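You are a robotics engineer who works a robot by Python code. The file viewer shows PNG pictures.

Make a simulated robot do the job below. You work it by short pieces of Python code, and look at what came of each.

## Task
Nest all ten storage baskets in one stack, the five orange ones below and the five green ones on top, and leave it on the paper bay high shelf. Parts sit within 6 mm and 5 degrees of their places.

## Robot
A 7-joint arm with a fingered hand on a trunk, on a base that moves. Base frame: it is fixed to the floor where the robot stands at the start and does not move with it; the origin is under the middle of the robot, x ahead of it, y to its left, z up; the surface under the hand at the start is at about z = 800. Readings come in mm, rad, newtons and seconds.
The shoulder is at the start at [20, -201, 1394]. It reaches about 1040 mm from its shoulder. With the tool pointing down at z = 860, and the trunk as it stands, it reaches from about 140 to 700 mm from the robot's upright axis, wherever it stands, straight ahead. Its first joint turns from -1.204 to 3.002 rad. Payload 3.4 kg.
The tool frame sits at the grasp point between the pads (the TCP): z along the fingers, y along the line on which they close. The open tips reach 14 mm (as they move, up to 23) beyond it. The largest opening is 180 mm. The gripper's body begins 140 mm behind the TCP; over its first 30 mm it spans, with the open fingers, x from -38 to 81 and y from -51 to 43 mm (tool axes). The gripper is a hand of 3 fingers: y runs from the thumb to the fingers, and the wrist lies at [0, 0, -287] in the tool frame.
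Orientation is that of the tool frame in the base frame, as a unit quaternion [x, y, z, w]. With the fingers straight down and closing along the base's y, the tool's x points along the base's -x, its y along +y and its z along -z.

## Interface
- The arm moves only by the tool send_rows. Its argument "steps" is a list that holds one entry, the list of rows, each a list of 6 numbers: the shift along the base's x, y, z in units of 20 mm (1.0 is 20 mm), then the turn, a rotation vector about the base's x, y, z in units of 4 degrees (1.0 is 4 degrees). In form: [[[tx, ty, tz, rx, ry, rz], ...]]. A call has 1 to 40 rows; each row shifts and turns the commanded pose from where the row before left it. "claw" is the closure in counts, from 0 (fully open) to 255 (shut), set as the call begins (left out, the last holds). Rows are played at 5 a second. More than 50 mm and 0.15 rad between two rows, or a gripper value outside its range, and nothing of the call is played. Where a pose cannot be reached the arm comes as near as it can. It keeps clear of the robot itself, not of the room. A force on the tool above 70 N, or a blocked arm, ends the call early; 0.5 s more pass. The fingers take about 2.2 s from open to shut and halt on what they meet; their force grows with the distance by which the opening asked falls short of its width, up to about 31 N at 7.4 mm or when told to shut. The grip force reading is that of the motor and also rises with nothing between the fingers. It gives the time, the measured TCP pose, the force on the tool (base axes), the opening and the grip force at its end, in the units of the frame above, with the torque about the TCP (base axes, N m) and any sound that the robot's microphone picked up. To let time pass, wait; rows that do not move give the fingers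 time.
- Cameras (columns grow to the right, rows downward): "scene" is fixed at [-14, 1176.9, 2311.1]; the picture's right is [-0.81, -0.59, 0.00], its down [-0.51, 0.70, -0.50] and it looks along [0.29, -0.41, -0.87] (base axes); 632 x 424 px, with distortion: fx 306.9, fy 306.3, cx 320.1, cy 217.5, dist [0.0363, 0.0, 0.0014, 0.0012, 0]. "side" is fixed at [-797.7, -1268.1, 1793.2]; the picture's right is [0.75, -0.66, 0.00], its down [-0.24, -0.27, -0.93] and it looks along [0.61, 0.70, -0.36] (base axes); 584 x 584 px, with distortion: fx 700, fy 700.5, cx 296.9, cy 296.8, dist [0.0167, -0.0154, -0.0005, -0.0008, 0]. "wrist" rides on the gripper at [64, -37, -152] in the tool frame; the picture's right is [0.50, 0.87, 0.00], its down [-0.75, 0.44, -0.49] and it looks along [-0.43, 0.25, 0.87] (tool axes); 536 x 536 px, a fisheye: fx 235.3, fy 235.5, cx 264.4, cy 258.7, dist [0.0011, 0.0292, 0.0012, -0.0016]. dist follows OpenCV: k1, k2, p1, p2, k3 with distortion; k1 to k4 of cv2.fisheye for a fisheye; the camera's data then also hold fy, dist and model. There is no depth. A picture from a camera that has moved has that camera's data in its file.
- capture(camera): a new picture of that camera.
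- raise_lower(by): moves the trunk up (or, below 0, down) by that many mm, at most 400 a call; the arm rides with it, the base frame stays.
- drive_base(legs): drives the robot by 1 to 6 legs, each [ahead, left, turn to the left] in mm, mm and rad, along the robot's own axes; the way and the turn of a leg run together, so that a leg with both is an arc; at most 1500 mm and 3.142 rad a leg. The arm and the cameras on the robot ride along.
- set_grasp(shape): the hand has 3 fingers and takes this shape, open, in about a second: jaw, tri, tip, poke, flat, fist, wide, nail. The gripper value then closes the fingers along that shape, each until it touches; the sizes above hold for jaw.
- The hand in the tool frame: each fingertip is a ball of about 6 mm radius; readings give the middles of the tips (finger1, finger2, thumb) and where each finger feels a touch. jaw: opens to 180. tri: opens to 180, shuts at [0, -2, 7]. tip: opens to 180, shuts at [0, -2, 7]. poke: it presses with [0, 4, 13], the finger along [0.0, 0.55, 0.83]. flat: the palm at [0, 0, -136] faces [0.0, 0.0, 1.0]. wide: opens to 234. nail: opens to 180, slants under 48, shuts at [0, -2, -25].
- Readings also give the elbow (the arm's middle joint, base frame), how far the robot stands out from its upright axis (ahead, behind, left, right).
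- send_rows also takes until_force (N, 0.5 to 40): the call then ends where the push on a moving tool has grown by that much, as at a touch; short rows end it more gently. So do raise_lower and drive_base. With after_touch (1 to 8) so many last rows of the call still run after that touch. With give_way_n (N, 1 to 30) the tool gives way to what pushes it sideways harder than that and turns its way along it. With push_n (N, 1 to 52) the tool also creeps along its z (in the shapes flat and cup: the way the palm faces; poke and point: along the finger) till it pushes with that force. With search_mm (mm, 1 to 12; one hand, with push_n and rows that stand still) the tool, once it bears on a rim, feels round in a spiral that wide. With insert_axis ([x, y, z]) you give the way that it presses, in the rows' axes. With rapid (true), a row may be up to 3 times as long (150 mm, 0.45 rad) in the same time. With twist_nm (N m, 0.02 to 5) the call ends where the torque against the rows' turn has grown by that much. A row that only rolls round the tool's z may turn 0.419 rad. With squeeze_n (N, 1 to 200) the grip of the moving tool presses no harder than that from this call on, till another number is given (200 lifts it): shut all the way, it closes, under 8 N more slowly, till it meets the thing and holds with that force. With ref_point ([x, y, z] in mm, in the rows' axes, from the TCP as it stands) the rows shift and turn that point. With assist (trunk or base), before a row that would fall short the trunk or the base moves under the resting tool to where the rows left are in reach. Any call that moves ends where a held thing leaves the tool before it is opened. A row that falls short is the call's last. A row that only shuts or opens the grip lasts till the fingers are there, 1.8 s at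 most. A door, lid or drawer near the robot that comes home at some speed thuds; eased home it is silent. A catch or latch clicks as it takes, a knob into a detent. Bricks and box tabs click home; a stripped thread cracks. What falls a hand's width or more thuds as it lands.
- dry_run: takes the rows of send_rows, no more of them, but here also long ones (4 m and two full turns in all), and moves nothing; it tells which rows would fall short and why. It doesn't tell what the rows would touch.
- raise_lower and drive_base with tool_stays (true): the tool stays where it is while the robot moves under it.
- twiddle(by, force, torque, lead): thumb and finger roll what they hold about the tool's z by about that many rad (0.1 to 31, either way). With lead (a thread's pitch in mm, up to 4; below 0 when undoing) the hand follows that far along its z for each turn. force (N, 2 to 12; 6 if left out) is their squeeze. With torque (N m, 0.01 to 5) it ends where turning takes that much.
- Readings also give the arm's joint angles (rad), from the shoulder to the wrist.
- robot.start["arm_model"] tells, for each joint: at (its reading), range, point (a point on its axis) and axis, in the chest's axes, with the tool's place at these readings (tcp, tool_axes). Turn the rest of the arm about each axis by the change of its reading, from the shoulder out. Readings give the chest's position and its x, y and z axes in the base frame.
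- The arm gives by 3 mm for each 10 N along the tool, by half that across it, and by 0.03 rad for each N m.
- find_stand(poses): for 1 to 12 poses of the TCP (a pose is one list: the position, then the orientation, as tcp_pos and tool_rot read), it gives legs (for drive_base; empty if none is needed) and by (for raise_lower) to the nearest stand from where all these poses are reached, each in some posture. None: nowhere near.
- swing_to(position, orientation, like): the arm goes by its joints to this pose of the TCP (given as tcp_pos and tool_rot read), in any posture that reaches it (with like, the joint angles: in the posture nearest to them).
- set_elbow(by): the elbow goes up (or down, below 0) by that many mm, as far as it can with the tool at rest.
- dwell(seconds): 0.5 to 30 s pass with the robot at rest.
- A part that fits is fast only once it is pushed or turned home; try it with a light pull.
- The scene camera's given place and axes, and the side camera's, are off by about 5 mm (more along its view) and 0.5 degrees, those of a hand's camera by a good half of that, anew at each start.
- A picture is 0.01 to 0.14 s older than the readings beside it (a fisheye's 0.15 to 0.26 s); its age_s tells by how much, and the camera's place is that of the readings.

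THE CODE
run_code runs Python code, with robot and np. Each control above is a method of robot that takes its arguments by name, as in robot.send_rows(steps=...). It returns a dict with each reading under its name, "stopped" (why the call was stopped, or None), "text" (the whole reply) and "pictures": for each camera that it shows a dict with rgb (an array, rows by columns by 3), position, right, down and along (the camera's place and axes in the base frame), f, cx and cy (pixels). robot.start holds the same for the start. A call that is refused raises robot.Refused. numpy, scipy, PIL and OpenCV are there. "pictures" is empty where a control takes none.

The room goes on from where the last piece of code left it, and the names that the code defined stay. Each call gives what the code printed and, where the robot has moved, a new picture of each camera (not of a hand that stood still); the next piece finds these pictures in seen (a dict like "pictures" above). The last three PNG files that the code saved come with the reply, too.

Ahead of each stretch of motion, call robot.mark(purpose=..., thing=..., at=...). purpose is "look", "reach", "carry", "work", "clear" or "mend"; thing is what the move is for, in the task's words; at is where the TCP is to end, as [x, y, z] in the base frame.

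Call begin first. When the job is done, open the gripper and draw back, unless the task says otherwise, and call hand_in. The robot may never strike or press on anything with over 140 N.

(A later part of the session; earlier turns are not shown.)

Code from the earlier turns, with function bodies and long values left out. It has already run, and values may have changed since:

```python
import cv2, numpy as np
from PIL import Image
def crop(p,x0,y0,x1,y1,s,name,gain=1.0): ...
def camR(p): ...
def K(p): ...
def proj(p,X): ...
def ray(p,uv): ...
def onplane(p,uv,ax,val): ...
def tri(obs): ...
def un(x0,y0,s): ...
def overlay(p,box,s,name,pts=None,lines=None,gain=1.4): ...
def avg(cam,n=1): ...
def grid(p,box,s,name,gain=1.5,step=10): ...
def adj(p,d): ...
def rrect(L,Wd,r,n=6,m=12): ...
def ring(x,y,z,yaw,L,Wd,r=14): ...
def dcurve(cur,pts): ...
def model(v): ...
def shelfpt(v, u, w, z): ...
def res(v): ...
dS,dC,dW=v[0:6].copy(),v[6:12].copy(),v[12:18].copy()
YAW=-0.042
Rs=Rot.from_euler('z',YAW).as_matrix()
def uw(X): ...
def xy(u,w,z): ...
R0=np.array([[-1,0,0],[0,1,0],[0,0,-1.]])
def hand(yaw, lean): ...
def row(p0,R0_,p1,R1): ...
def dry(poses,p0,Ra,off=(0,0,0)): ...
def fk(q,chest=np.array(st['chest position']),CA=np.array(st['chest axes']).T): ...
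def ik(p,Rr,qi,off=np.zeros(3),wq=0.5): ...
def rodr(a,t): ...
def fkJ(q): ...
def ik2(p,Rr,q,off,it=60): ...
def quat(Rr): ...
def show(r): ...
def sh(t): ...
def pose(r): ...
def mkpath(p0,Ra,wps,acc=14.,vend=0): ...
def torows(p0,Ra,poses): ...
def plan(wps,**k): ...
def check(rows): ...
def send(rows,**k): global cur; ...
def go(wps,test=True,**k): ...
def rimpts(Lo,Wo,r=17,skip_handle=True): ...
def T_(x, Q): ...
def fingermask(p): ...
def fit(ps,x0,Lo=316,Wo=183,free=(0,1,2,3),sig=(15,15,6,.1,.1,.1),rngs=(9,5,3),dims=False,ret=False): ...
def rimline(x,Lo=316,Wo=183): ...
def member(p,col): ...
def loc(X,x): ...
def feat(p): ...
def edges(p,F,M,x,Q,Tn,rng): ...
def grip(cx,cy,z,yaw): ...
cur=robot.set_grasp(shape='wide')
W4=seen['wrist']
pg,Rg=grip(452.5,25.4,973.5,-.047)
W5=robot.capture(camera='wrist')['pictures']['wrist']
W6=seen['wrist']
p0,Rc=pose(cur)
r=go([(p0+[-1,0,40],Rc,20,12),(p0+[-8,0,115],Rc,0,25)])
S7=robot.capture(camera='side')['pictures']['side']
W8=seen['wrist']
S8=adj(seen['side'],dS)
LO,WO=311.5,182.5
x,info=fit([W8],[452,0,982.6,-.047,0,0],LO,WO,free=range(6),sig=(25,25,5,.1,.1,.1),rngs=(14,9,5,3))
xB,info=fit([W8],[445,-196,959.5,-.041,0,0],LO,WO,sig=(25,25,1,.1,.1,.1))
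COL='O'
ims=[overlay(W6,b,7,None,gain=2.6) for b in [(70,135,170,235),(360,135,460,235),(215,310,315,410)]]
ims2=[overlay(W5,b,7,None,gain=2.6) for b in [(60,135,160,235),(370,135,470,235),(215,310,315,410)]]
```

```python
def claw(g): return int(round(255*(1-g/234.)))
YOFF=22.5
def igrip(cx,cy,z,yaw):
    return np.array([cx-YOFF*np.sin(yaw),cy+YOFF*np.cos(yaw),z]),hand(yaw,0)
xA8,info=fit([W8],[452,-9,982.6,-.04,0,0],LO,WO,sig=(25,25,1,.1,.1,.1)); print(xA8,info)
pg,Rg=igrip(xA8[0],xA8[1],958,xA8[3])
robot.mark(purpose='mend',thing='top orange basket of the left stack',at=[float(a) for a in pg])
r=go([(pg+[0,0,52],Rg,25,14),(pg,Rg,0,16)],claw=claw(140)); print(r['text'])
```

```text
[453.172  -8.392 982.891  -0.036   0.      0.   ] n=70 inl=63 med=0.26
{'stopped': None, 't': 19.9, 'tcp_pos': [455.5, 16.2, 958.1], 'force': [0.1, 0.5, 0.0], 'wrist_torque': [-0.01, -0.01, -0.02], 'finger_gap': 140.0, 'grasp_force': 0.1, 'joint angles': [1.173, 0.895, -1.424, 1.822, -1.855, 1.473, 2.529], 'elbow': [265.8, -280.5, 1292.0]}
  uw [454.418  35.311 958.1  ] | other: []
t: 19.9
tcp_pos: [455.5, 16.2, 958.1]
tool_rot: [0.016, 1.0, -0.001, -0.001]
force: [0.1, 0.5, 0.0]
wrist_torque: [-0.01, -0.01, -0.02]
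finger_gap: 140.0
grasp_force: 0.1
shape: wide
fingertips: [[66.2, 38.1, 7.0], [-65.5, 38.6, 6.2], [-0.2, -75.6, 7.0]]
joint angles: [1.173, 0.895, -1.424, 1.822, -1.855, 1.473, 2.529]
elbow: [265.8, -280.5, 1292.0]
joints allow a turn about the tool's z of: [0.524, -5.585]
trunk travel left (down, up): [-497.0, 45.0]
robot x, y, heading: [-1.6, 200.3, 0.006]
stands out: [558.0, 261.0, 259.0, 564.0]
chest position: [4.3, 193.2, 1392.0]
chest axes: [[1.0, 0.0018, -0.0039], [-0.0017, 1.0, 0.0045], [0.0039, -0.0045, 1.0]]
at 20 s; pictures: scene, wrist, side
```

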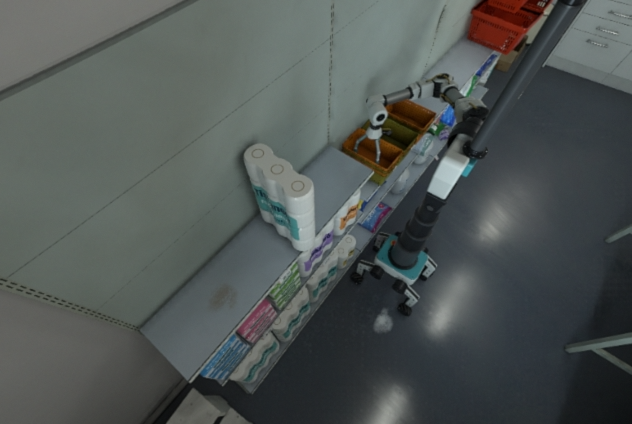

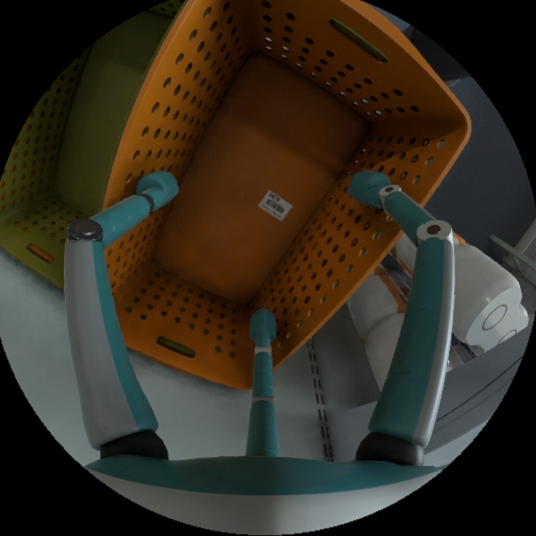

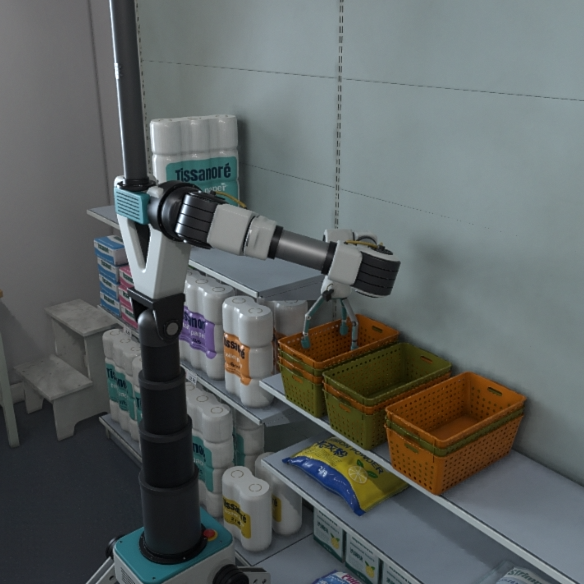

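```python
W9=seen['wrist']; x9,info=fit([W9],xA8,LO,WO,sig=(25,25,3,.1,.1,.1)); print(x9,info)
r=send([[0]*6]*2,claw=claw(174),squeeze_n=200); print(r['text'])
```

```text
[451.094  -5.56  982.569  -0.036   0.      0.   ] n=49 inl=49 med=0.25
{'stopped': None, 't': 20.9, 'tcp_pos': [455.4, 16.1, 958.0], 'force': [-0.4, 0.1, 0.2], 'wrist_torque': [0.0, -0.05, -0.03], 'finger_gap': 174.6, 'grasp_force': 0.1, 'joint angles': [1.173, 0.897, -1.424, 1.822, -1.857, 1.473, 2.529], 'elbow': [266.3, -279.3, 1290.5]}
  uw [454.322  35.207 958.   ] | other: ['mean force: [-0.06, 0.13, 0.25]']
t: 20.9
tcp_pos: [455.4, 16.1, 958.0]
tool_rot: [0.016, 1.0, -0.001, -0.001]
force: [-0.4, 0.1, 0.2]
mean force: [-0.06, 0.13, 0.25]
wrist_torque: [0.0, -0.05, -0.03]
finger_gap: 174.6
grasp_force: 0.1
shape: wide
fingertips: [[81.3, 47.4, 7.2], [-82.0, 46.4, 6.6], [-0.1, -93.8, 6.7]]
joint angles: [1.173, 0.897, -1.424, 1.822, -1.857, 1.473, 2.529]
elbow: [266.3, -279.3, 1290.5]
joints allow a turn about the tool's z of: [0.524, -5.585]
trunk travel left (down, up): [-497.0, 45.0]
robot x, y, heading: [-1.6, 200.3, 0.006]
stands out: [557.0, 261.0, 259.0, 564.0]
chest position: [4.3, 193.1, 1392.0]
chest axes: [[1.0, 0.0018, -0.0039], [-0.0017, 1.0, 0.0045], [0.0039, -0.0045, 1.0]]
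at 21 s; pictures: scene, wrist, side
```

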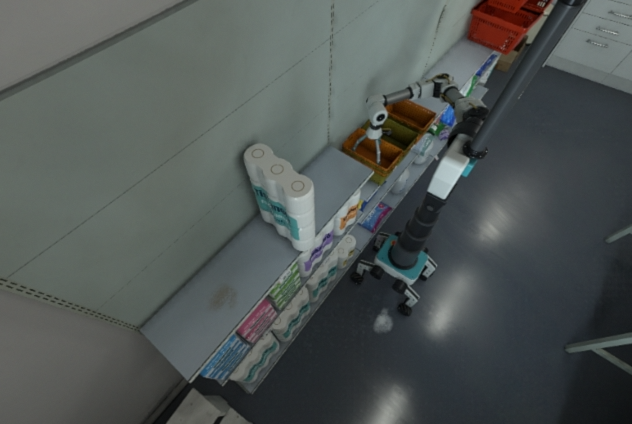

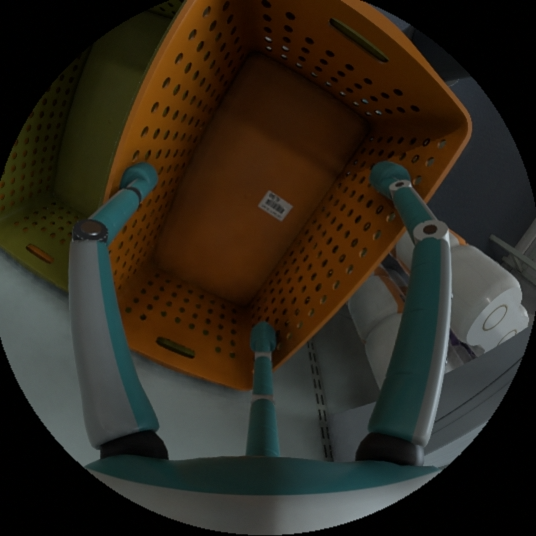

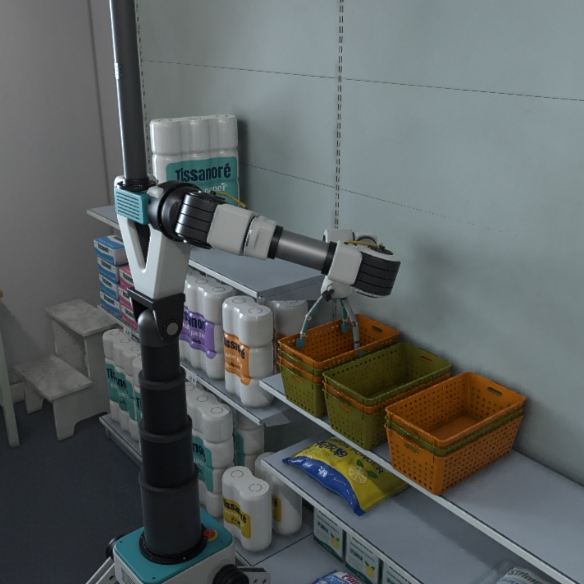

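```python
r=send([[0]*6]*2,claw=claw(192)); print(r['text'])
```

```text
{'stopped': None, 't': 22.5, 'tcp_pos': [454.5, 13.8, 958.0], 'force': [-0.6, 0.3, 1.2], 'wrist_torque': [0.04, -0.02, -0.01], 'finger_gap': 183.8, 'grasp_force': 0.1, 'joint angles': [1.171, 0.899, -1.424, 1.822, -1.855, 1.473, 2.527], 'elbow': [266.3, -279.3, 1290.5]}
  uw [453.52   32.871 958.   ] | other: ['mean force: [0.35, 1.01, 0.22]']
t: 22.5
tcp_pos: [454.5, 13.8, 958.0]
tool_rot: [0.018, 1.0, -0.002, -0.001]
force: [-0.6, 0.3, 1.2]
mean force: [0.35, 1.01, 0.22]
wrist_torque: [0.04, -0.02, -0.01]
finger_gap: 183.8
grasp_force: 0.1
shape: wide
fingertips: [[84.3, 49.3, 4.6], [-83.8, 48.7, 5.5], [0.5, -99.4, 3.7]]
joint angles: [1.171, 0.899, -1.424, 1.822, -1.855, 1.473, 2.527]
elbow: [266.3, -279.3, 1290.5]
joints allow a turn about the tool's z of: [0.524, -5.585]
trunk travel left (down, up): [-497.0, 45.0]
robot x, y, heading: [-1.6, 200.3, 0.006]
stands out: [557.0, 261.0, 259.0, 564.0]
chest position: [4.3, 193.4, 1392.0]
chest axes: [[1.0, 0.0017, -0.0039], [-0.0017, 1.0, 0.0043], [0.0039, -0.0043, 1.0]]
at 22 s; pictures: scene, wrist, side
```

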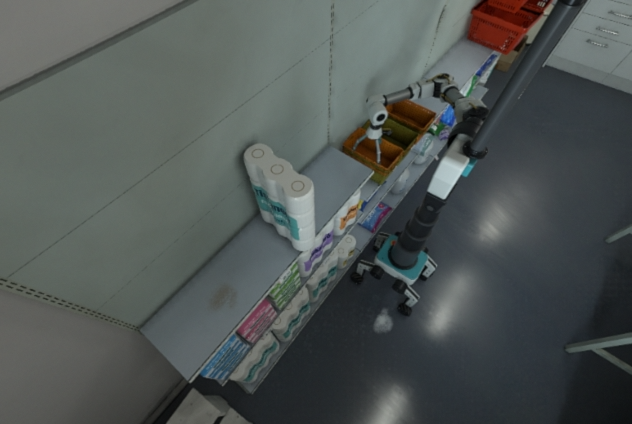

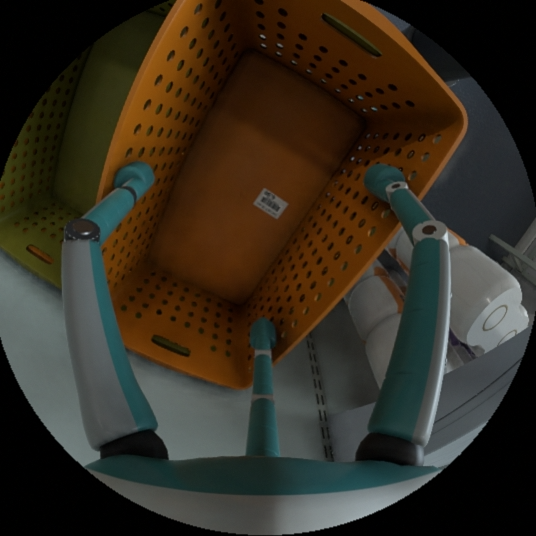

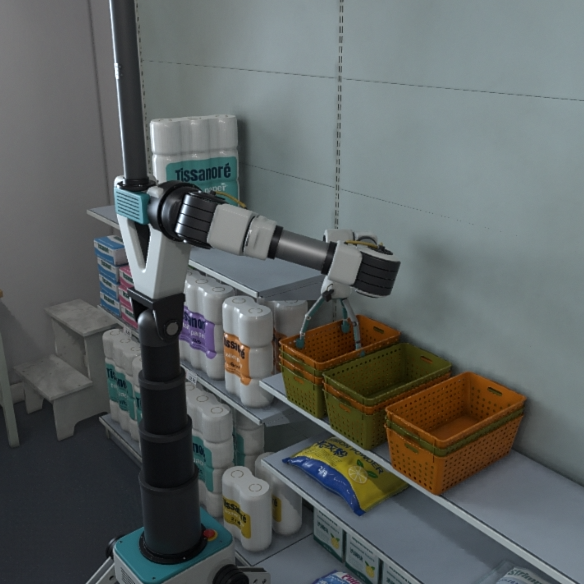

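```python
W10=seen['wrist']; S10=adj(seen['side'],dS)
x10,info=fit([W10],x9,LO,WO,free=range(6),sig=(25,25,10,.1,.1,.1),rngs=(12,7,4,3)); print(x10,info)
p0,Rc=pose(cur); tp=np.array(cur['fingertips'])@Rc.T+p0; print(loc(tp,x10))
overlay(W10,(40,0,500,420),2,'a.png',lines=[rimline(x10,LO,WO)],pts=tp,gain=2.2)
overlay(S10,(250,280,480,450),5,'c.png',lines=[rimline(x10,LO,WO)],gain=1.7)
```

```text
[450.338 -11.457 983.212  -0.034  -0.      0.003] n=50 inl=49 med=0.26
[[-80.824  74.836 -30.074]
 [ 87.275  73.896 -30.814]
 [  2.677 -74.027 -28.508]]
at 22 s; pictures: a.png, c.png
```

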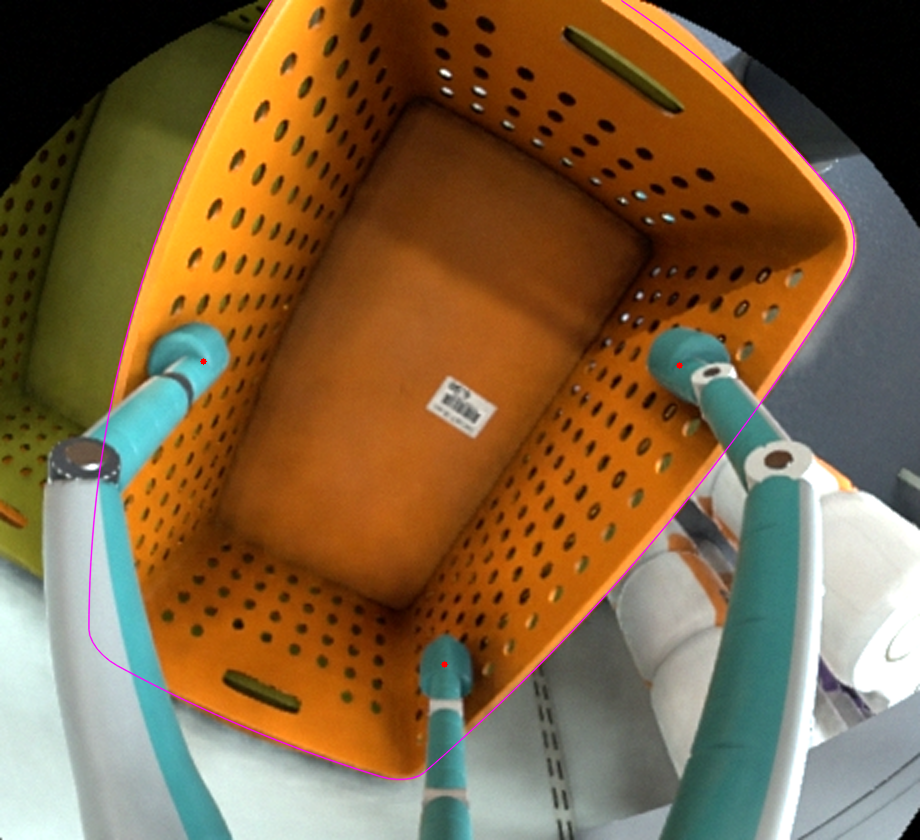

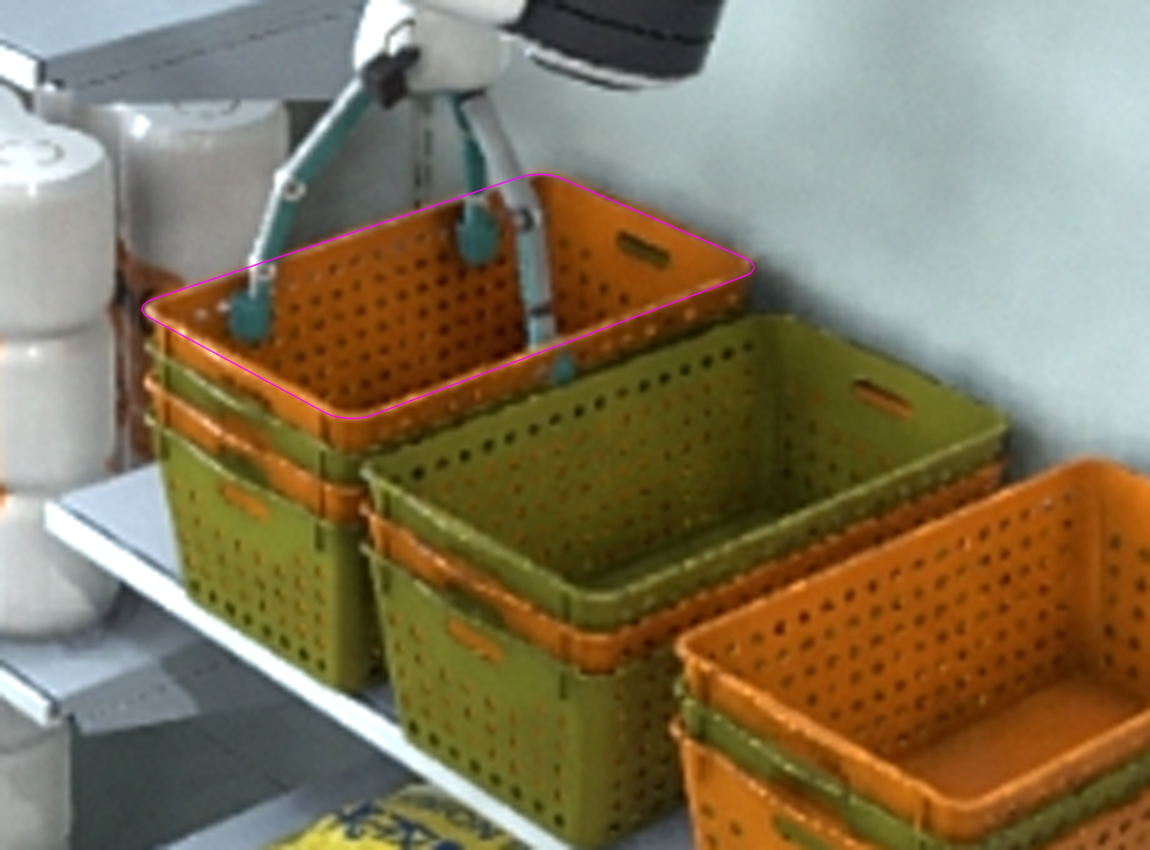

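```python
robot.mark(purpose='carry',thing='first orange basket',at=[float(a) for a in xy(440,415,1172)])
r=send([[0,0,.15,0,0,0]]+[[0,0,.275,0,0,0]]*4+[[0]*6]*2); print(r['text'])
W11=robot.capture(camera='wrist')['pictures']['wrist']; S11=adj(robot.capture(camera='side')['pictures']['side'],dS)
x11,info=fit([W11],x10+[0,0,25,0,0,0],LO,WO,free=range(6),sig=(25,25,30,.1,.1,.1),rngs=(14,8,4,3)); print(x11,info)
overlay(S11,(250,270,480,450),5,'c.png',lines=[rimline(x11,LO,WO)],gain=1.7)
```

```text
{'stopped': None, 't': 24.4, 'tcp_pos': [454.2, 13.8, 982.7], 'force': [0.3, -0.2, 0.1], 'wrist_torque': [0.01, -0.03, 0.01], 'finger_gap': 192.0, 'grasp_force': 0.0, 'joint angles': [1.203, 0.906, -1.403, 1.845, -1.826, 1.515, 2.534], 'elbow': [268.4, -282.8, 1299.9]}
  uw [453.22   32.859 982.7  ] | other: ['mean force: [-0.1, 0.12, -0.01]']
t: 24.4
tcp_pos: [454.2, 13.8, 982.7]
tool_rot: [0.016, 1.0, -0.001, -0.001]
force: [0.3, -0.2, 0.1]
mean force: [-0.1, 0.12, -0.01]
wrist_torque: [0.01, -0.03, 0.01]
finger_gap: 192.0
grasp_force: 0.0
shape: wide
fingertips: [[87.8, 51.2, 3.9], [-88.4, 50.8, 3.9], [0.1, -102.9, 3.8]]
joint angles: [1.203, 0.906, -1.403, 1.845, -1.826, 1.515, 2.534]
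elbow: [268.4, -282.8, 1299.9]
joints allow a turn about the tool's z of: [0.524, -5.585]
trunk travel left (down, up): [-497.0, 45.0]
robot x, y, heading: [-1.6, 200.3, 0.006]
stands out: [557.0, 261.0, 259.0, 567.0]
chest position: [4.3, 193.3, 1392.0]
chest axes: [[1.0, 0.0017, -0.0039], [-0.0017, 1.0, 0.0044], [0.0039, -0.0044, 1.0]]
[ 450.3     -8.303 1013.219   -0.004    0.005   -0.02 ] n=8 inl=7 med=0.19
at 24 s; pictures: scene, wrist, side, c.png
```

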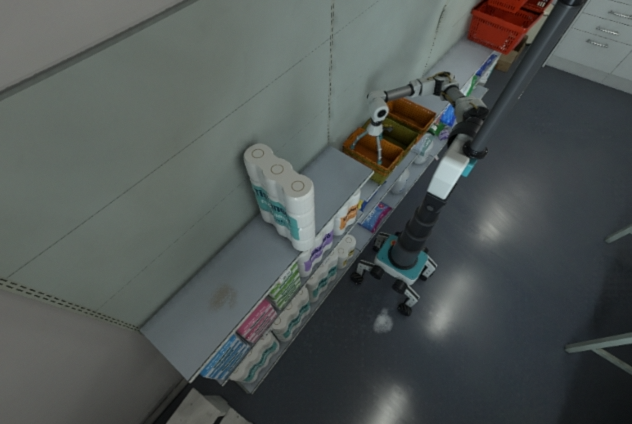

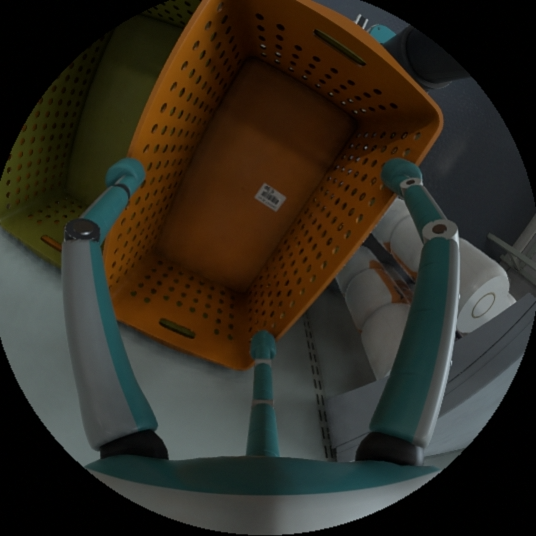

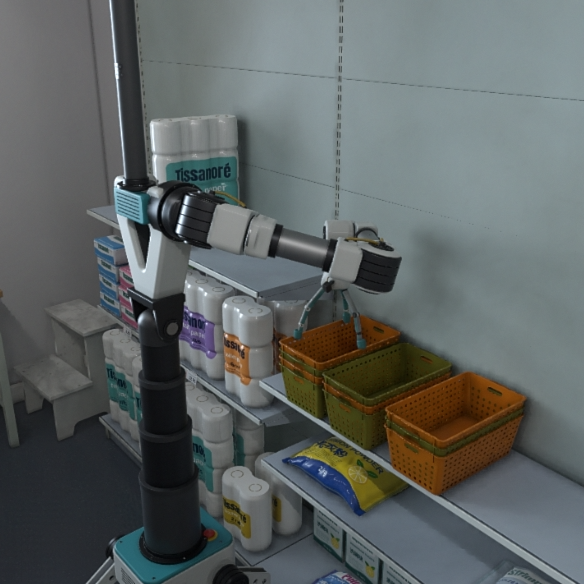

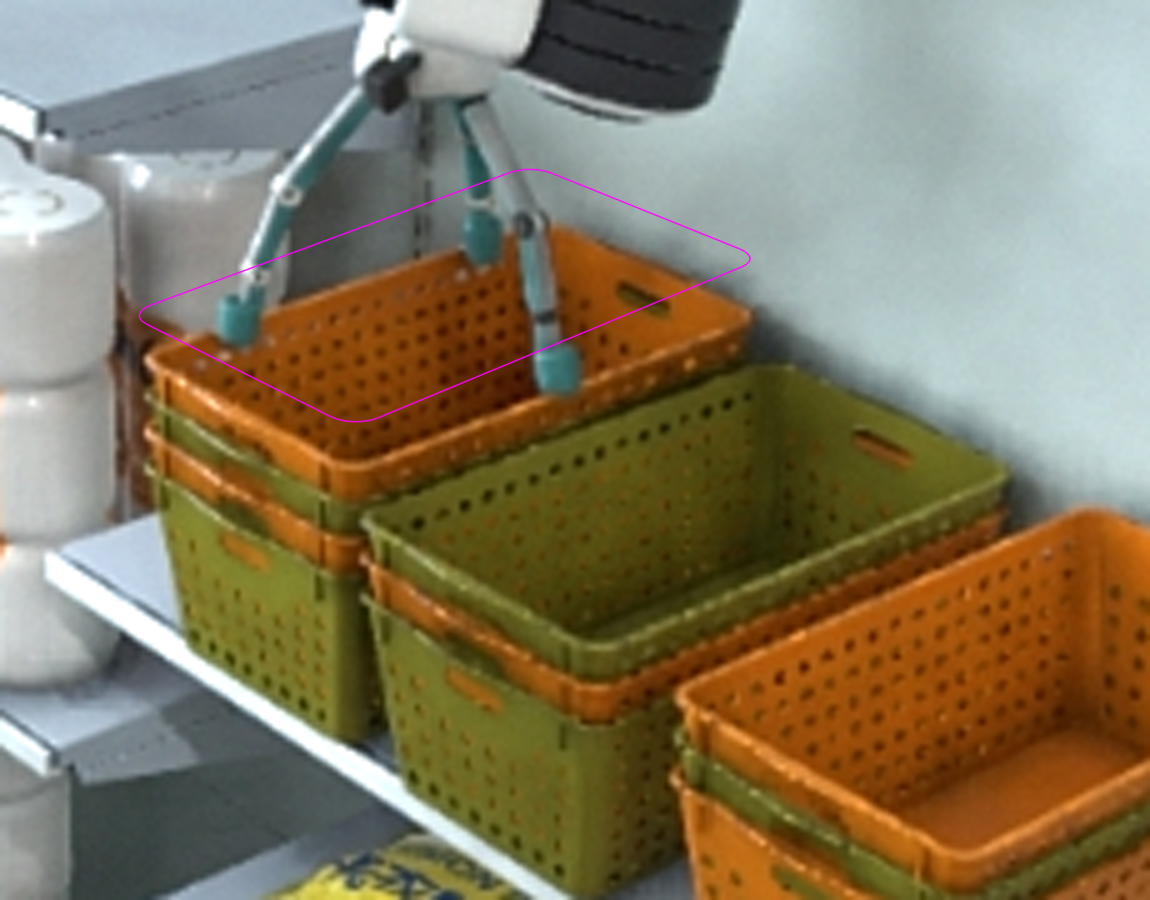

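```python
robot.mark(purpose='mend',thing='top orange basket of the left stack',at=[454.,14.,950.])
def brief(r): print('  z',r['tcp_pos'],'F',r.get('mean force'),r['force'],'T',r['wrist_torque'],'gap',r['finger_gap'],r['grasp_force'],r['fingertips'],r.get('touch'),r['stopped'])
def snd(rows,**k):
    global cur
    cur=robot.send_rows(steps=[[[float(a) for a in q] for q in rows]],**k); brief(cur); return cur
Z=[0]*6
snd([[0,0,-.41,0,0,0]]*4+[Z]*3)
snd([Z]*3,claw=claw(215))
snd([[0,0,.15,0,0,0]]*2+[Z]*4)
W12=robot.capture(camera='wrist')['pictures']['wrist']
x12,info=fit([W12],x10,LO,WO,free=range(6),sig=(25,25,30,.1,.1,.1),rngs=(12,7,4,3)); print(x12,info)
```

```text
z [453.4, 14.5, 952.7] F [-0.12, -0.27, 2.7] [-0.3, -0.9, 3.0] T [0.05, -0.01, 0.0] gap 191.0 0.0 [[89.3, 49.2, 3.9], [-88.1, 49.0, 4.8], [-0.3, -100.2, 4.7]] [[90.8, 55.8, 9.1], [-91.3, 55.6, 9.5], [0.1, -106.2, 8.9]] None
  z [453.1, 15.6, 949.9] F [0.12, 0.08, 0.09] [-0.4, 0.0, 0.1] T [0.03, -0.02, 0.0] gap 175.6 0.2 [[84.1, 47.8, 5.7], [-84.2, 49.3, 6.4], [0.0, -97.2, 6.2]] None None
  z [454.6, 15.2, 956.3] F [-0.04, 0.5, -1.17] [0.0, 0.6, -1.1] T [0.03, 0.0, 0.0] gap 185.7 0.1 [[97.8, 52.6, -3.4], [-98.0, 53.0, -3.1], [0.0, -99.3, 1.8]] [[101.1, 59.4, 1.2], [-100.6, 58.1, 2.1], [0.0, -104.0, 5.5]] None
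[450.409 -11.004 989.603  -0.04   -0.014   0.   ] n=51 inl=50 med=0.23
at 30 s; pictures: scene, wrist, side
```

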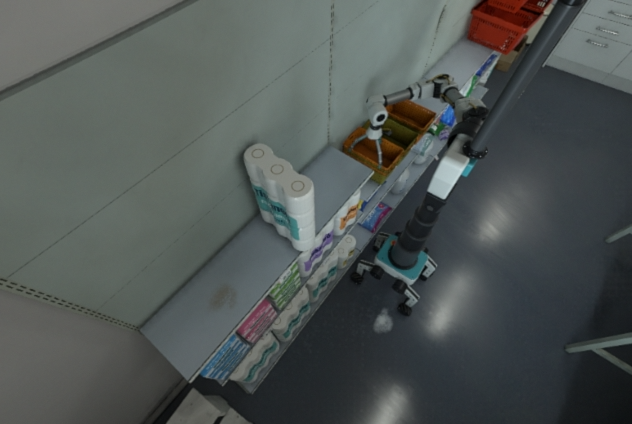

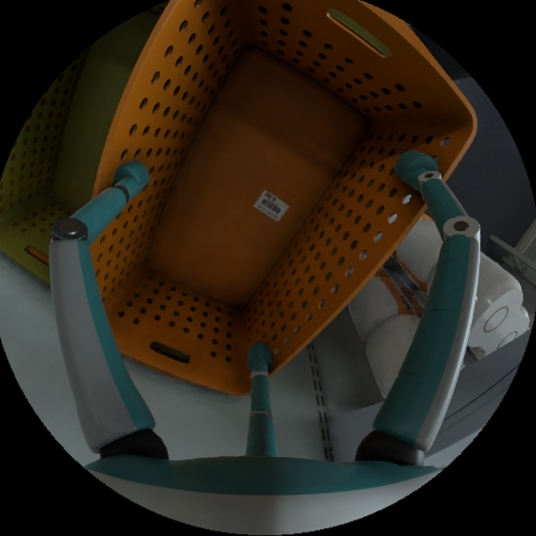

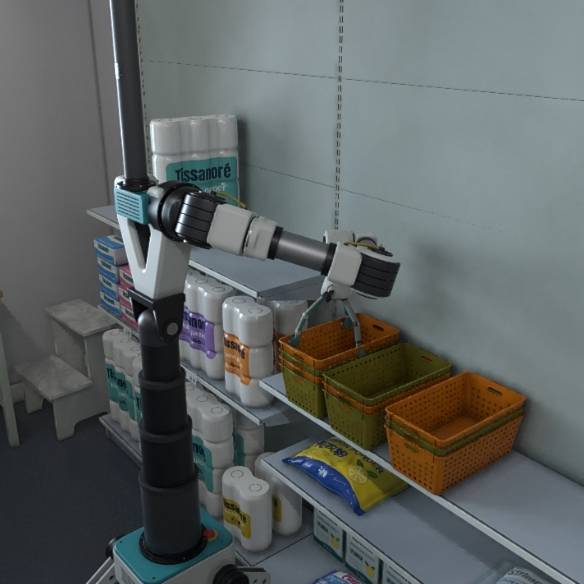

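```python
cur=robot.dwell(seconds=3); brief(cur); print(cur['text'])
W13=robot.capture(camera='wrist')['pictures']['wrist']
x13,info=fit([W13],x12,LO,WO,free=range(6),sig=(25,25,30,.1,.1,.1),rngs=(12,7,4,3)); print(x13,info)
```

```text
z [454.7, 15.3, 956.4] F [-0.22, -1.12, -1.05] [0.6, -0.4, -1.5] T [0.05, 0.0, 0.0] gap 184.8 0.1 [[98.1, 57.1, -4.0], [-98.0, 56.9, -3.9], [0.1, -94.1, 3.3]] [[100.7, 63.1, 0.2], [-100.7, 62.7, 1.4], [0.0, -99.9, 6.0]] None
t: 35.2
tcp_pos: [454.7, 15.3, 956.4]
tool_rot: [0.016, 1.0, 0.0, -0.002]
force: [0.6, -0.4, -1.5]
mean force: [-0.22, -1.12, -1.05]
wrist_torque: [0.05, 0.0, 0.0]
finger_gap: 184.8
grasp_force: 0.1
shape: wide
fingertips: [[98.1, 57.1, -4.0], [-98.0, 56.9, -3.9], [0.1, -94.1, 3.3]]
touch: [[100.7, 63.1, 0.2], [-100.7, 62.7, 1.4], [0.0, -99.9, 6.0]]
joint angles: [1.161, 0.897, -1.415, 1.822, -1.862, 1.475, 2.525]
elbow: [268.5, -281.8, 1288.7]
trunk travel left (down, up): [-497.0, 45.0]
robot x, y, heading: [-1.6, 200.3, 0.006]
stands out: [563.0, 261.0, 259.0, 565.0]
chest position: [3.5, 193.9, 1391.6]
chest axes: [[1.0, 0.0018, -0.004], [-0.0017, 1.0, 0.0048], [0.004, -0.0048, 1.0]]
[451.06   -6.739 989.007  -0.037   0.006  -0.   ] n=51 inl=48 med=0.19
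at 35 s; pictures: scene, wrist, side
```

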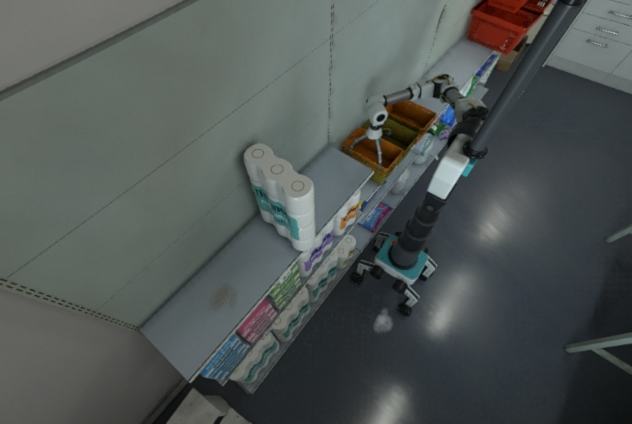

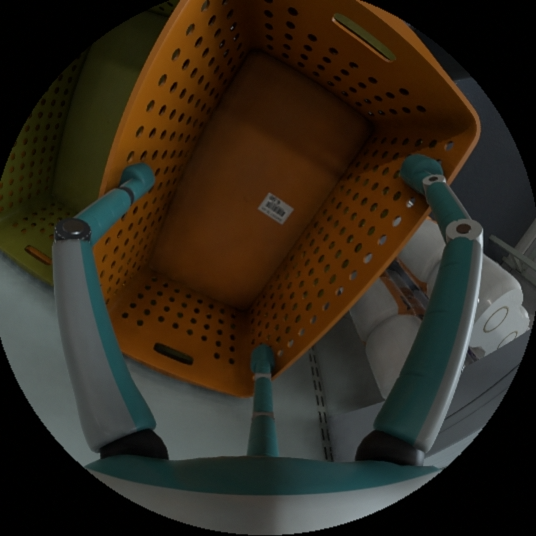

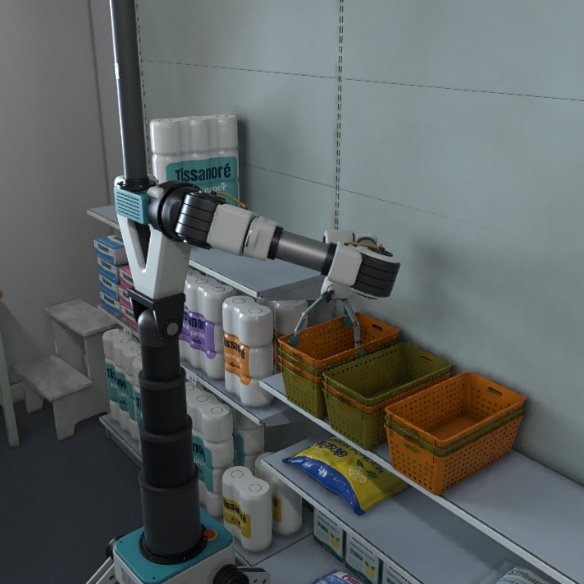

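```python
for i in range(6):
    cur=robot.dwell(seconds=0.5); print(cur['t'],end=''); brief(cur)
W13=robot.capture(camera='wrist')['pictures']['wrist']
x13,info=fit([W13],x12,LO,WO,free=range(6),sig=(25,25,30,.1,.1,.1),rngs=(12,7,4,3)); print(x13,info)
```

```text
37.9  z [454.7, 15.4, 956.3] F [0.06, -0.15, -1.28] [1.0, -1.1, -1.2] T [0.03, 0.0, -0.03] gap 185.3 0.0 [[99.9, 57.3, -5.0], [-100.3, 58.4, -5.2], [0.1, -94.1, 3.3]] [[103.2, 62.5, -0.2], [-104.2, 63.7, -0.8], [0.3, -99.8, 5.1]] None
38.5  z [454.6, 15.4, 956.3] F [-0.18, -0.83, -1.12] [-0.2, 0.2, -1.6] T [0.03, 0.01, -0.08] gap 185.3 0.1 [[100.1, 56.4, -4.2], [-100.4, 57.8, -5.9], [0.1, -94.1, 3.3]] [[102.6, 63.0, 0.3], [-103.6, 64.0, -0.9], [0.2, -99.4, 5.4]] None
39.1  z [454.7, 15.4, 956.4] F [0.01, -0.27, -0.94] [0.1, -0.4, -1.5] T [0.0, -0.03, -0.06] gap 183.8 0.2 [[98.6, 56.6, -3.6], [-100.8, 57.5, -5.2], [0.1, -94.1, 3.3]] [[103.4, 63.5, 0.8], [-103.9, 64.0, 0.1], [-0.2, -99.9, 6.0]] None
39.7  z [454.7, 15.4, 956.3] F [0.02, -0.15, -1.59] [0.0, -1.0, -0.7] T [0.04, -0.06, -0.08] gap 185.4 0.1 [[100.1, 56.8, -4.8], [-100.8, 57.5, -5.2], [0.1, -94.1, 3.3]] [[103.0, 63.6, 0.2], [-103.9, 64.3, -1.4], [-0.3, -100.5, 5.3]] None
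40.3  z [454.7, 15.5, 956.3] F [0.1, -0.19, -1.23] [0.2, 0.3, -0.9] T [0.02, -0.02, -0.01] gap 186.0 0.1 [[100.1, 56.8, -4.8], [-100.8, 57.5, -5.2], [0.1, -94.1, 3.3]] [[103.5, 63.1, -0.4], [-103.9, 63.7, 0.0], [0.9, -100.4, 6.4]] None
40.9  z [454.7, 15.5, 956.4] F [-0.07, -0.26, -1.02] [0.5, -0.7, -1.1] T [0.05, -0.01, -0.06] gap 186.1 0.1 [[100.1, 56.8, -4.8], [-100.8, 57.5, -5.2], [0.1, -94.7, 2.9]] [[102.8, 62.9, -0.3], [-103.5, 63.4, -0.9], [-0.6, -100.3, 6.3]] None
[451.017  -6.507 988.727  -0.033   0.      0.011] n=49 inl=46 med=0.18
at 41 s; pictures: scene, wrist, side
```

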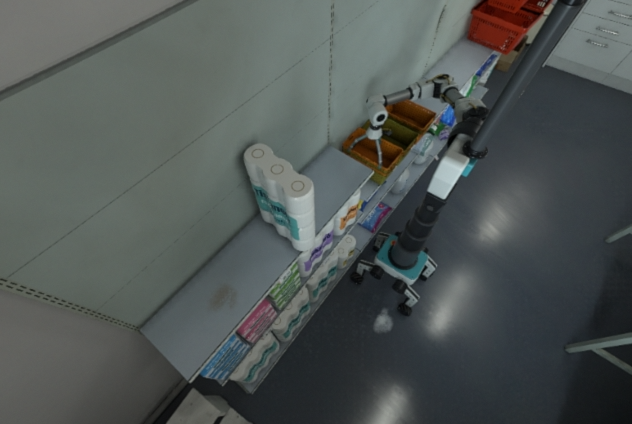

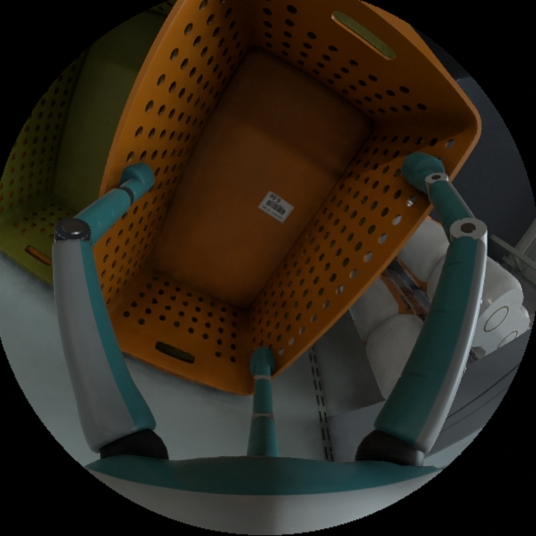

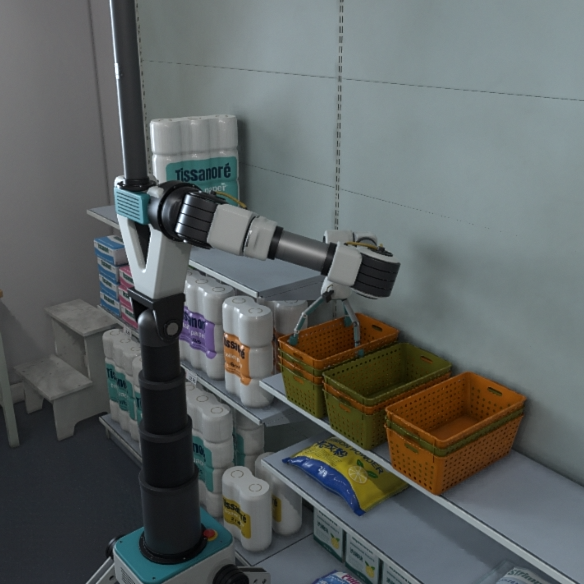

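```python
robot.mark(purpose='carry',thing='first orange basket',at=[float(a) for a in xy(440,415,1168)])
def inhand(col=None,x0=None,show_=None,img=None):
    global COL
    if col: COL=col
    p=img or robot.capture(camera='wrist')['pictures']['wrist']; p0,Rc=pose(cur); Rh=Rc@R0.T
    yaw=np.arctan2(Rh[1,0],Rh[0,0])
    x=np.r_[p0+Rh@(HB if x0 is None else x0),yaw,0,0]
    x,info=fit([p],x,LO,WO,free=range(6),sig=(15,15,10,.1,.1,.1),rngs=(12,7,4,3))
    rel=Rh.T@(x[:3]-p0); print('  basket',x[:3],'uw',uw(x[:3]),'ang',x[3:],'in hand',rel,'dyaw',round(x[3]-yaw,3),info)
    if show_: overlay(p,(40,0,500,420),2,show_,lines=[rimline(x,LO,WO)],gain=2.2)
    return x,rel
HB=np.array([-3,-22,32.])
inhand('O')
p0,Rc=pose(cur)
ps,rows=plan([(p0+[-3,1,60],Rc,0,20)]); snd(rows+[Z]*2); inhand('O',show_='a.png')
```

```text
basket [450.846  -6.42  988.627] uw [450.718  12.516 988.627] ang [-0.031 -0.     0.01 ] in hand [ -3.17  -22.104  32.176] dyaw 0.003 n=48 inl=46 med=0.24
  z [451.3, 15.8, 1015.7] F [0.24, 0.23, -0.95] [-0.1, 0.0, -1.8] T [0.01, 0.01, -0.01] gap 184.1 0.1 [[97.7, 57.0, -3.8], [-98.4, 56.3, -3.5], [0.1, -94.7, 2.9]] [[101.2, 63.1, 1.3], [-100.9, 62.9, 1.0], [0.3, -101.2, 4.3]] None
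  basket [ 449.351   -5.232 1046.944] uw [ 449.174   13.64  1046.944] ang [-0.038 -0.027  0.026] in hand [ -1.295 -21.149  31.199] dyaw -0.004 n=50 inl=46 med=0.23
at 43 s; pictures: scene, wrist, side, a.png
```

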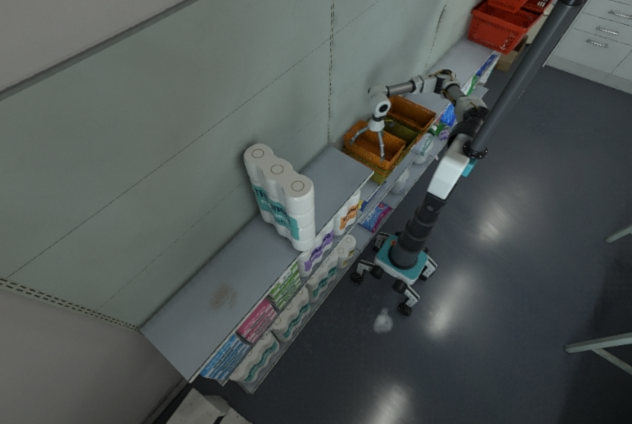

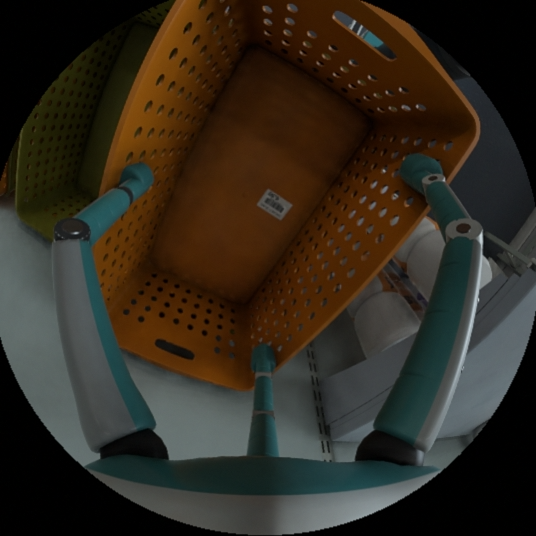

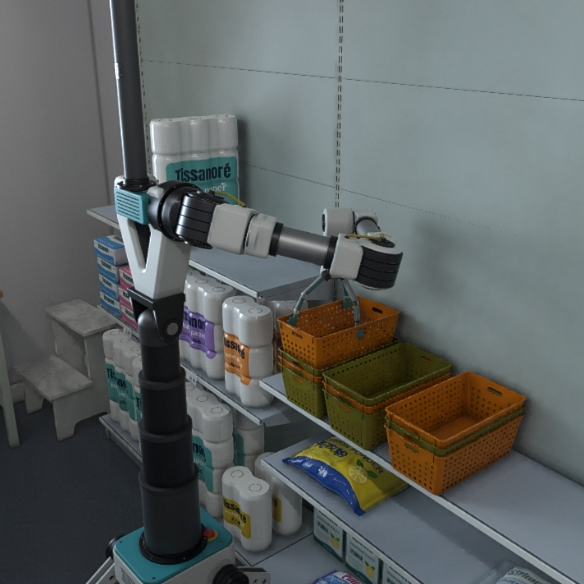

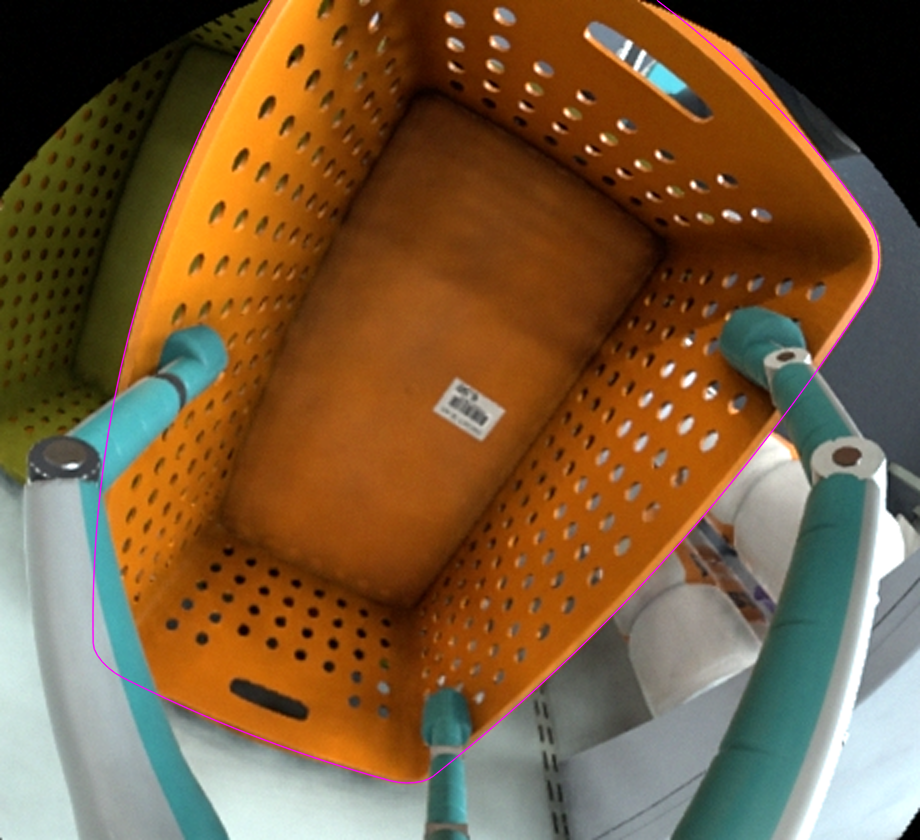

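```python
HB=np.array([-1.3,-21.2,31.2]); HH=114.
TU,TW=460.,410.
hT0=hand(YAW+np.pi/2,0); hM0=hand(YAW+np.pi/4,0); hL0=hand(YAW,0)
def tcp_for(c,Rr,hb=None): return np.array(c)-(Rr@R0.T)@(HB if hb is None else hb)
qr=rrect(320,184,17,3,8); qb=rrect(274,142,12,3,8)
BP=np.r_[np.c_[qr,np.zeros(len(qr))],np.c_[(qr+qb)/2,np.full(len(qb),-HH/2)],np.c_[qb,np.full(len(qb),-HH)]]
def sweep(ps):
    o=[]
    for p,Rr in ps:
        Rh=Rr@R0.T; X=(p+(BP+HB)@Rh.T); U=X@Rs
        d=np.c_[np.maximum(325-U[:,0],0),np.maximum(225-U[:,1],0),np.maximum(U[:,2]-1080,0)]
        o.append([*uw(p),612-U[:,0].max(),np.linalg.norm(d,axis=1).min(),680-U[:,1].max(),np.hypot(X[:,0],X[:,1]-195).min(),U[:,2].min()])
    print('tcp u,w,z | wall, high shelf, pack, mast, bottom z'); print(np.round(o).astype(int))
p0,Rc=pose(cur)
pT=tcp_for(xy(TU,TW,1080+HH),hT0); print(uw(pT))
wps=[(p0+[-8,0,75],Rc,30,25),(xy(405,60,1215),hand(YAW+.1,0),70,36),(xy(385,240,1222),hM0,90,36),(pT+[0,0,52],hT0,30,30),(pT+[0,0,10],hT0,0,15)]
ps,rows=plan(wps); sweep(ps); print(len(rows),check(rows))
print(sh(dry(ps[-1:]+[(pT+[0,0,325],hT0),(xy(385,240,1490),hM0),(xy(420,50,1400),hL0),(xy(452,-150,1100),hL0),(xy(445,-610,1060),hL0),(xy(445,-610,884),hL0)],p0,Rc)['text']))
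```

```text
[ 438.8  411.3 1162.8]
tcp u,w,z | wall, high shelf, pack, mast, bottom z
[[ 449   35 1025    3  118  573  314  942]
 [ 447   35 1047    6  118  573  312  964]
 [ 444   35 1072    8  120  573  309  989]
 [ 439   37 1101   13  125  570  303 1017]
 [ 430   43 1133   20  120  561  293 1050]
 [ 420   51 1166   28  116  549  281 1083]
 [ 410   68 1195   32   97  524  266 1112]
 [ 402   96 1213   33   72  482  252 1130]
 [ 398  127 1218   31   55  436  244 1135]
 [ 394  158 1219   31   56  392  239 1136]
 [ 392  188 1220   32   57  351  237 1137]
 [ 391  216 1220   34   58  314  240 1138]
 [ 393  243 1221   35   58  281  247 1138]
 [ 396  267 1220   36   58  251  257 1138]
 [ 401  291 1220   37   57  224  271 1137]
 [ 408  312 1219   39   56  200  287 1136]
 [ 414  334 1218   41   55  178  306 1135]
 [ 421  355 1217   45   54  158  325 1134]
 [ 428  376 1216   50   53  138  347 1133]
 [ 434  397 1214   56   51  121  368 1131]
 [ 438  410 1198   60   36  111  381 1116]
 [ 439  411 1182   60   20  110  383 1100]
 [ 439  411 1173   60   10  110  383 1090]]
23 (True, 'every row is in reach')
would fall short: row 7 (row 7: joint 3, 4 at its end (1 is at the shoulder); short by 121.0 mm and 0.0 rad; the last pose is in reach with the trunk moved by -100.0 mm; with assist the robot looks for a place from which the rows are in reach)
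at 46 s; pictures: scene, wrist, side
```

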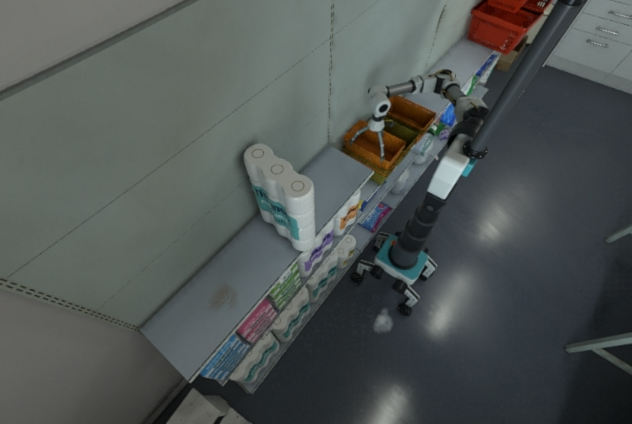

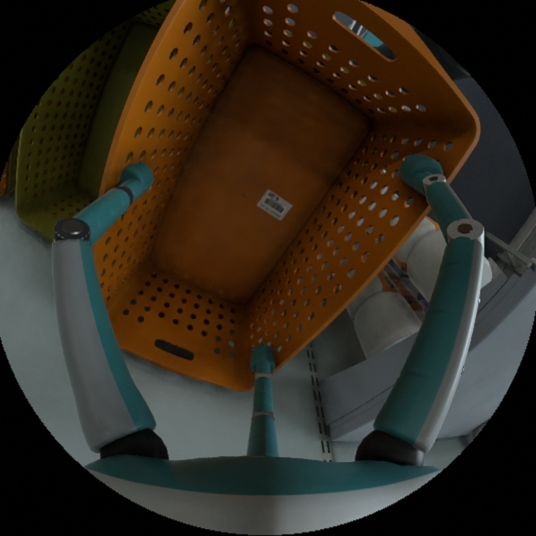

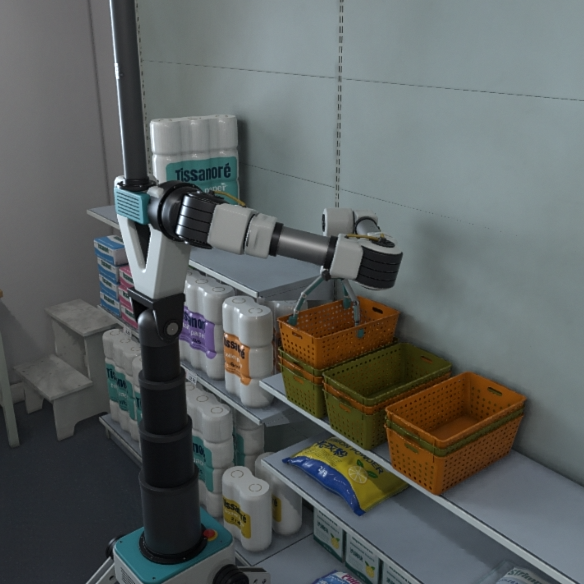

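```python
r=snd(rows)
if not r['stopped'] and r.get('touch') is not None:
    x,rel=inhand('O',show_='a.png')
    if abs(rel[2]-31)<5:
        snd([[0,0,-.2,0,0,0]]*4,until_force=2.5); print(cur['text']); x,rel=inhand('O')
```

```text
z [455.3, 392.4, 1174.0] F None [-0.2, 0.0, -0.8] T [-0.01, 0.01, 0.01] gap 185.9 0.1 [[97.7, 57.0, -3.8], [-97.7, 56.8, -4.1], [0.1, -94.7, 2.9]] [[100.4, 62.0, 0.0], [-101.4, 62.6, 1.0], [0.3, -101.4, 4.2]] None
  basket [ 477.127  391.435 1203.376] uw [ 460.27   411.123 1203.376] ang [ 1.517 -0.027  0.018] in hand [  0.158 -21.761  29.44 ] dyaw -0.01 n=51 inl=46 med=0.14
  z [456.4, 392.9, 1170.9] F None [-1.4, -0.5, -1.0] T [0.09, 0.06, -0.04] gap 185.9 0.0 [[97.7, 57.0, -3.8], [-97.7, 56.8, -4.1], [0.1, -94.7, 2.9]] [[100.9, 62.7, -0.7], [-101.2, 63.5, 1.3], [0.5, -100.6, 4.3]] stopped in row 3: the force on the tool changed by as much as was asked; the commanded pose now lies on the row's line, as far along as the tool got
t: 54.9
tcp_pos: [456.4, 392.9, 1170.9]
tool_rot: [-0.691, 0.723, 0.006, 0.001]
force: [-1.4, -0.5, -1.0]
wrist_torque: [0.09, 0.06, -0.04]
finger_gap: 185.9
grasp_force: 0.0
shape: wide
fingertips: [[97.7, 57.0, -3.8], [-97.7, 56.8, -4.1], [0.1, -94.7, 2.9]]
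touch: [[100.9, 62.7, -0.7], [-101.2, 63.5, 1.3], [0.5, -100.6, 4.3]]
joint angles: [1.634, -0.024, -1.478, 1.304, -1.531, 1.667, 1.379]
elbow: [404.5, 39.7, 1419.3]
joints allow a turn about the tool's z of: [1.571, -4.363]
trunk travel left (down, up): [-500.0, 42.0]
robot x, y, heading: [-1.7, 200.3, 0.006]
stands out: [567.0, 262.0, 303.0, 263.0]
chest position: [4.4, 197.7, 1394.5]
chest axes: [[1.0, 0.0018, -0.0044], [-0.0018, 1.0, 0.0013], [0.0044, -0.0013, 1.0]]
stopped in row 3: the force on the tool changed by as much as was asked; the commanded pose now lies on the row's line, as far along as the tool got
  basket [ 477.089  389.839 1201.032] uw [ 460.3    409.527 1201.032] ang [ 1.515 -0.028  0.014] in hand [ -1.828 -20.586  30.302] dyaw -0.011 n=52 inl=46 med=0.16
at 55 s; pictures: scene, wrist, side, a.png
```

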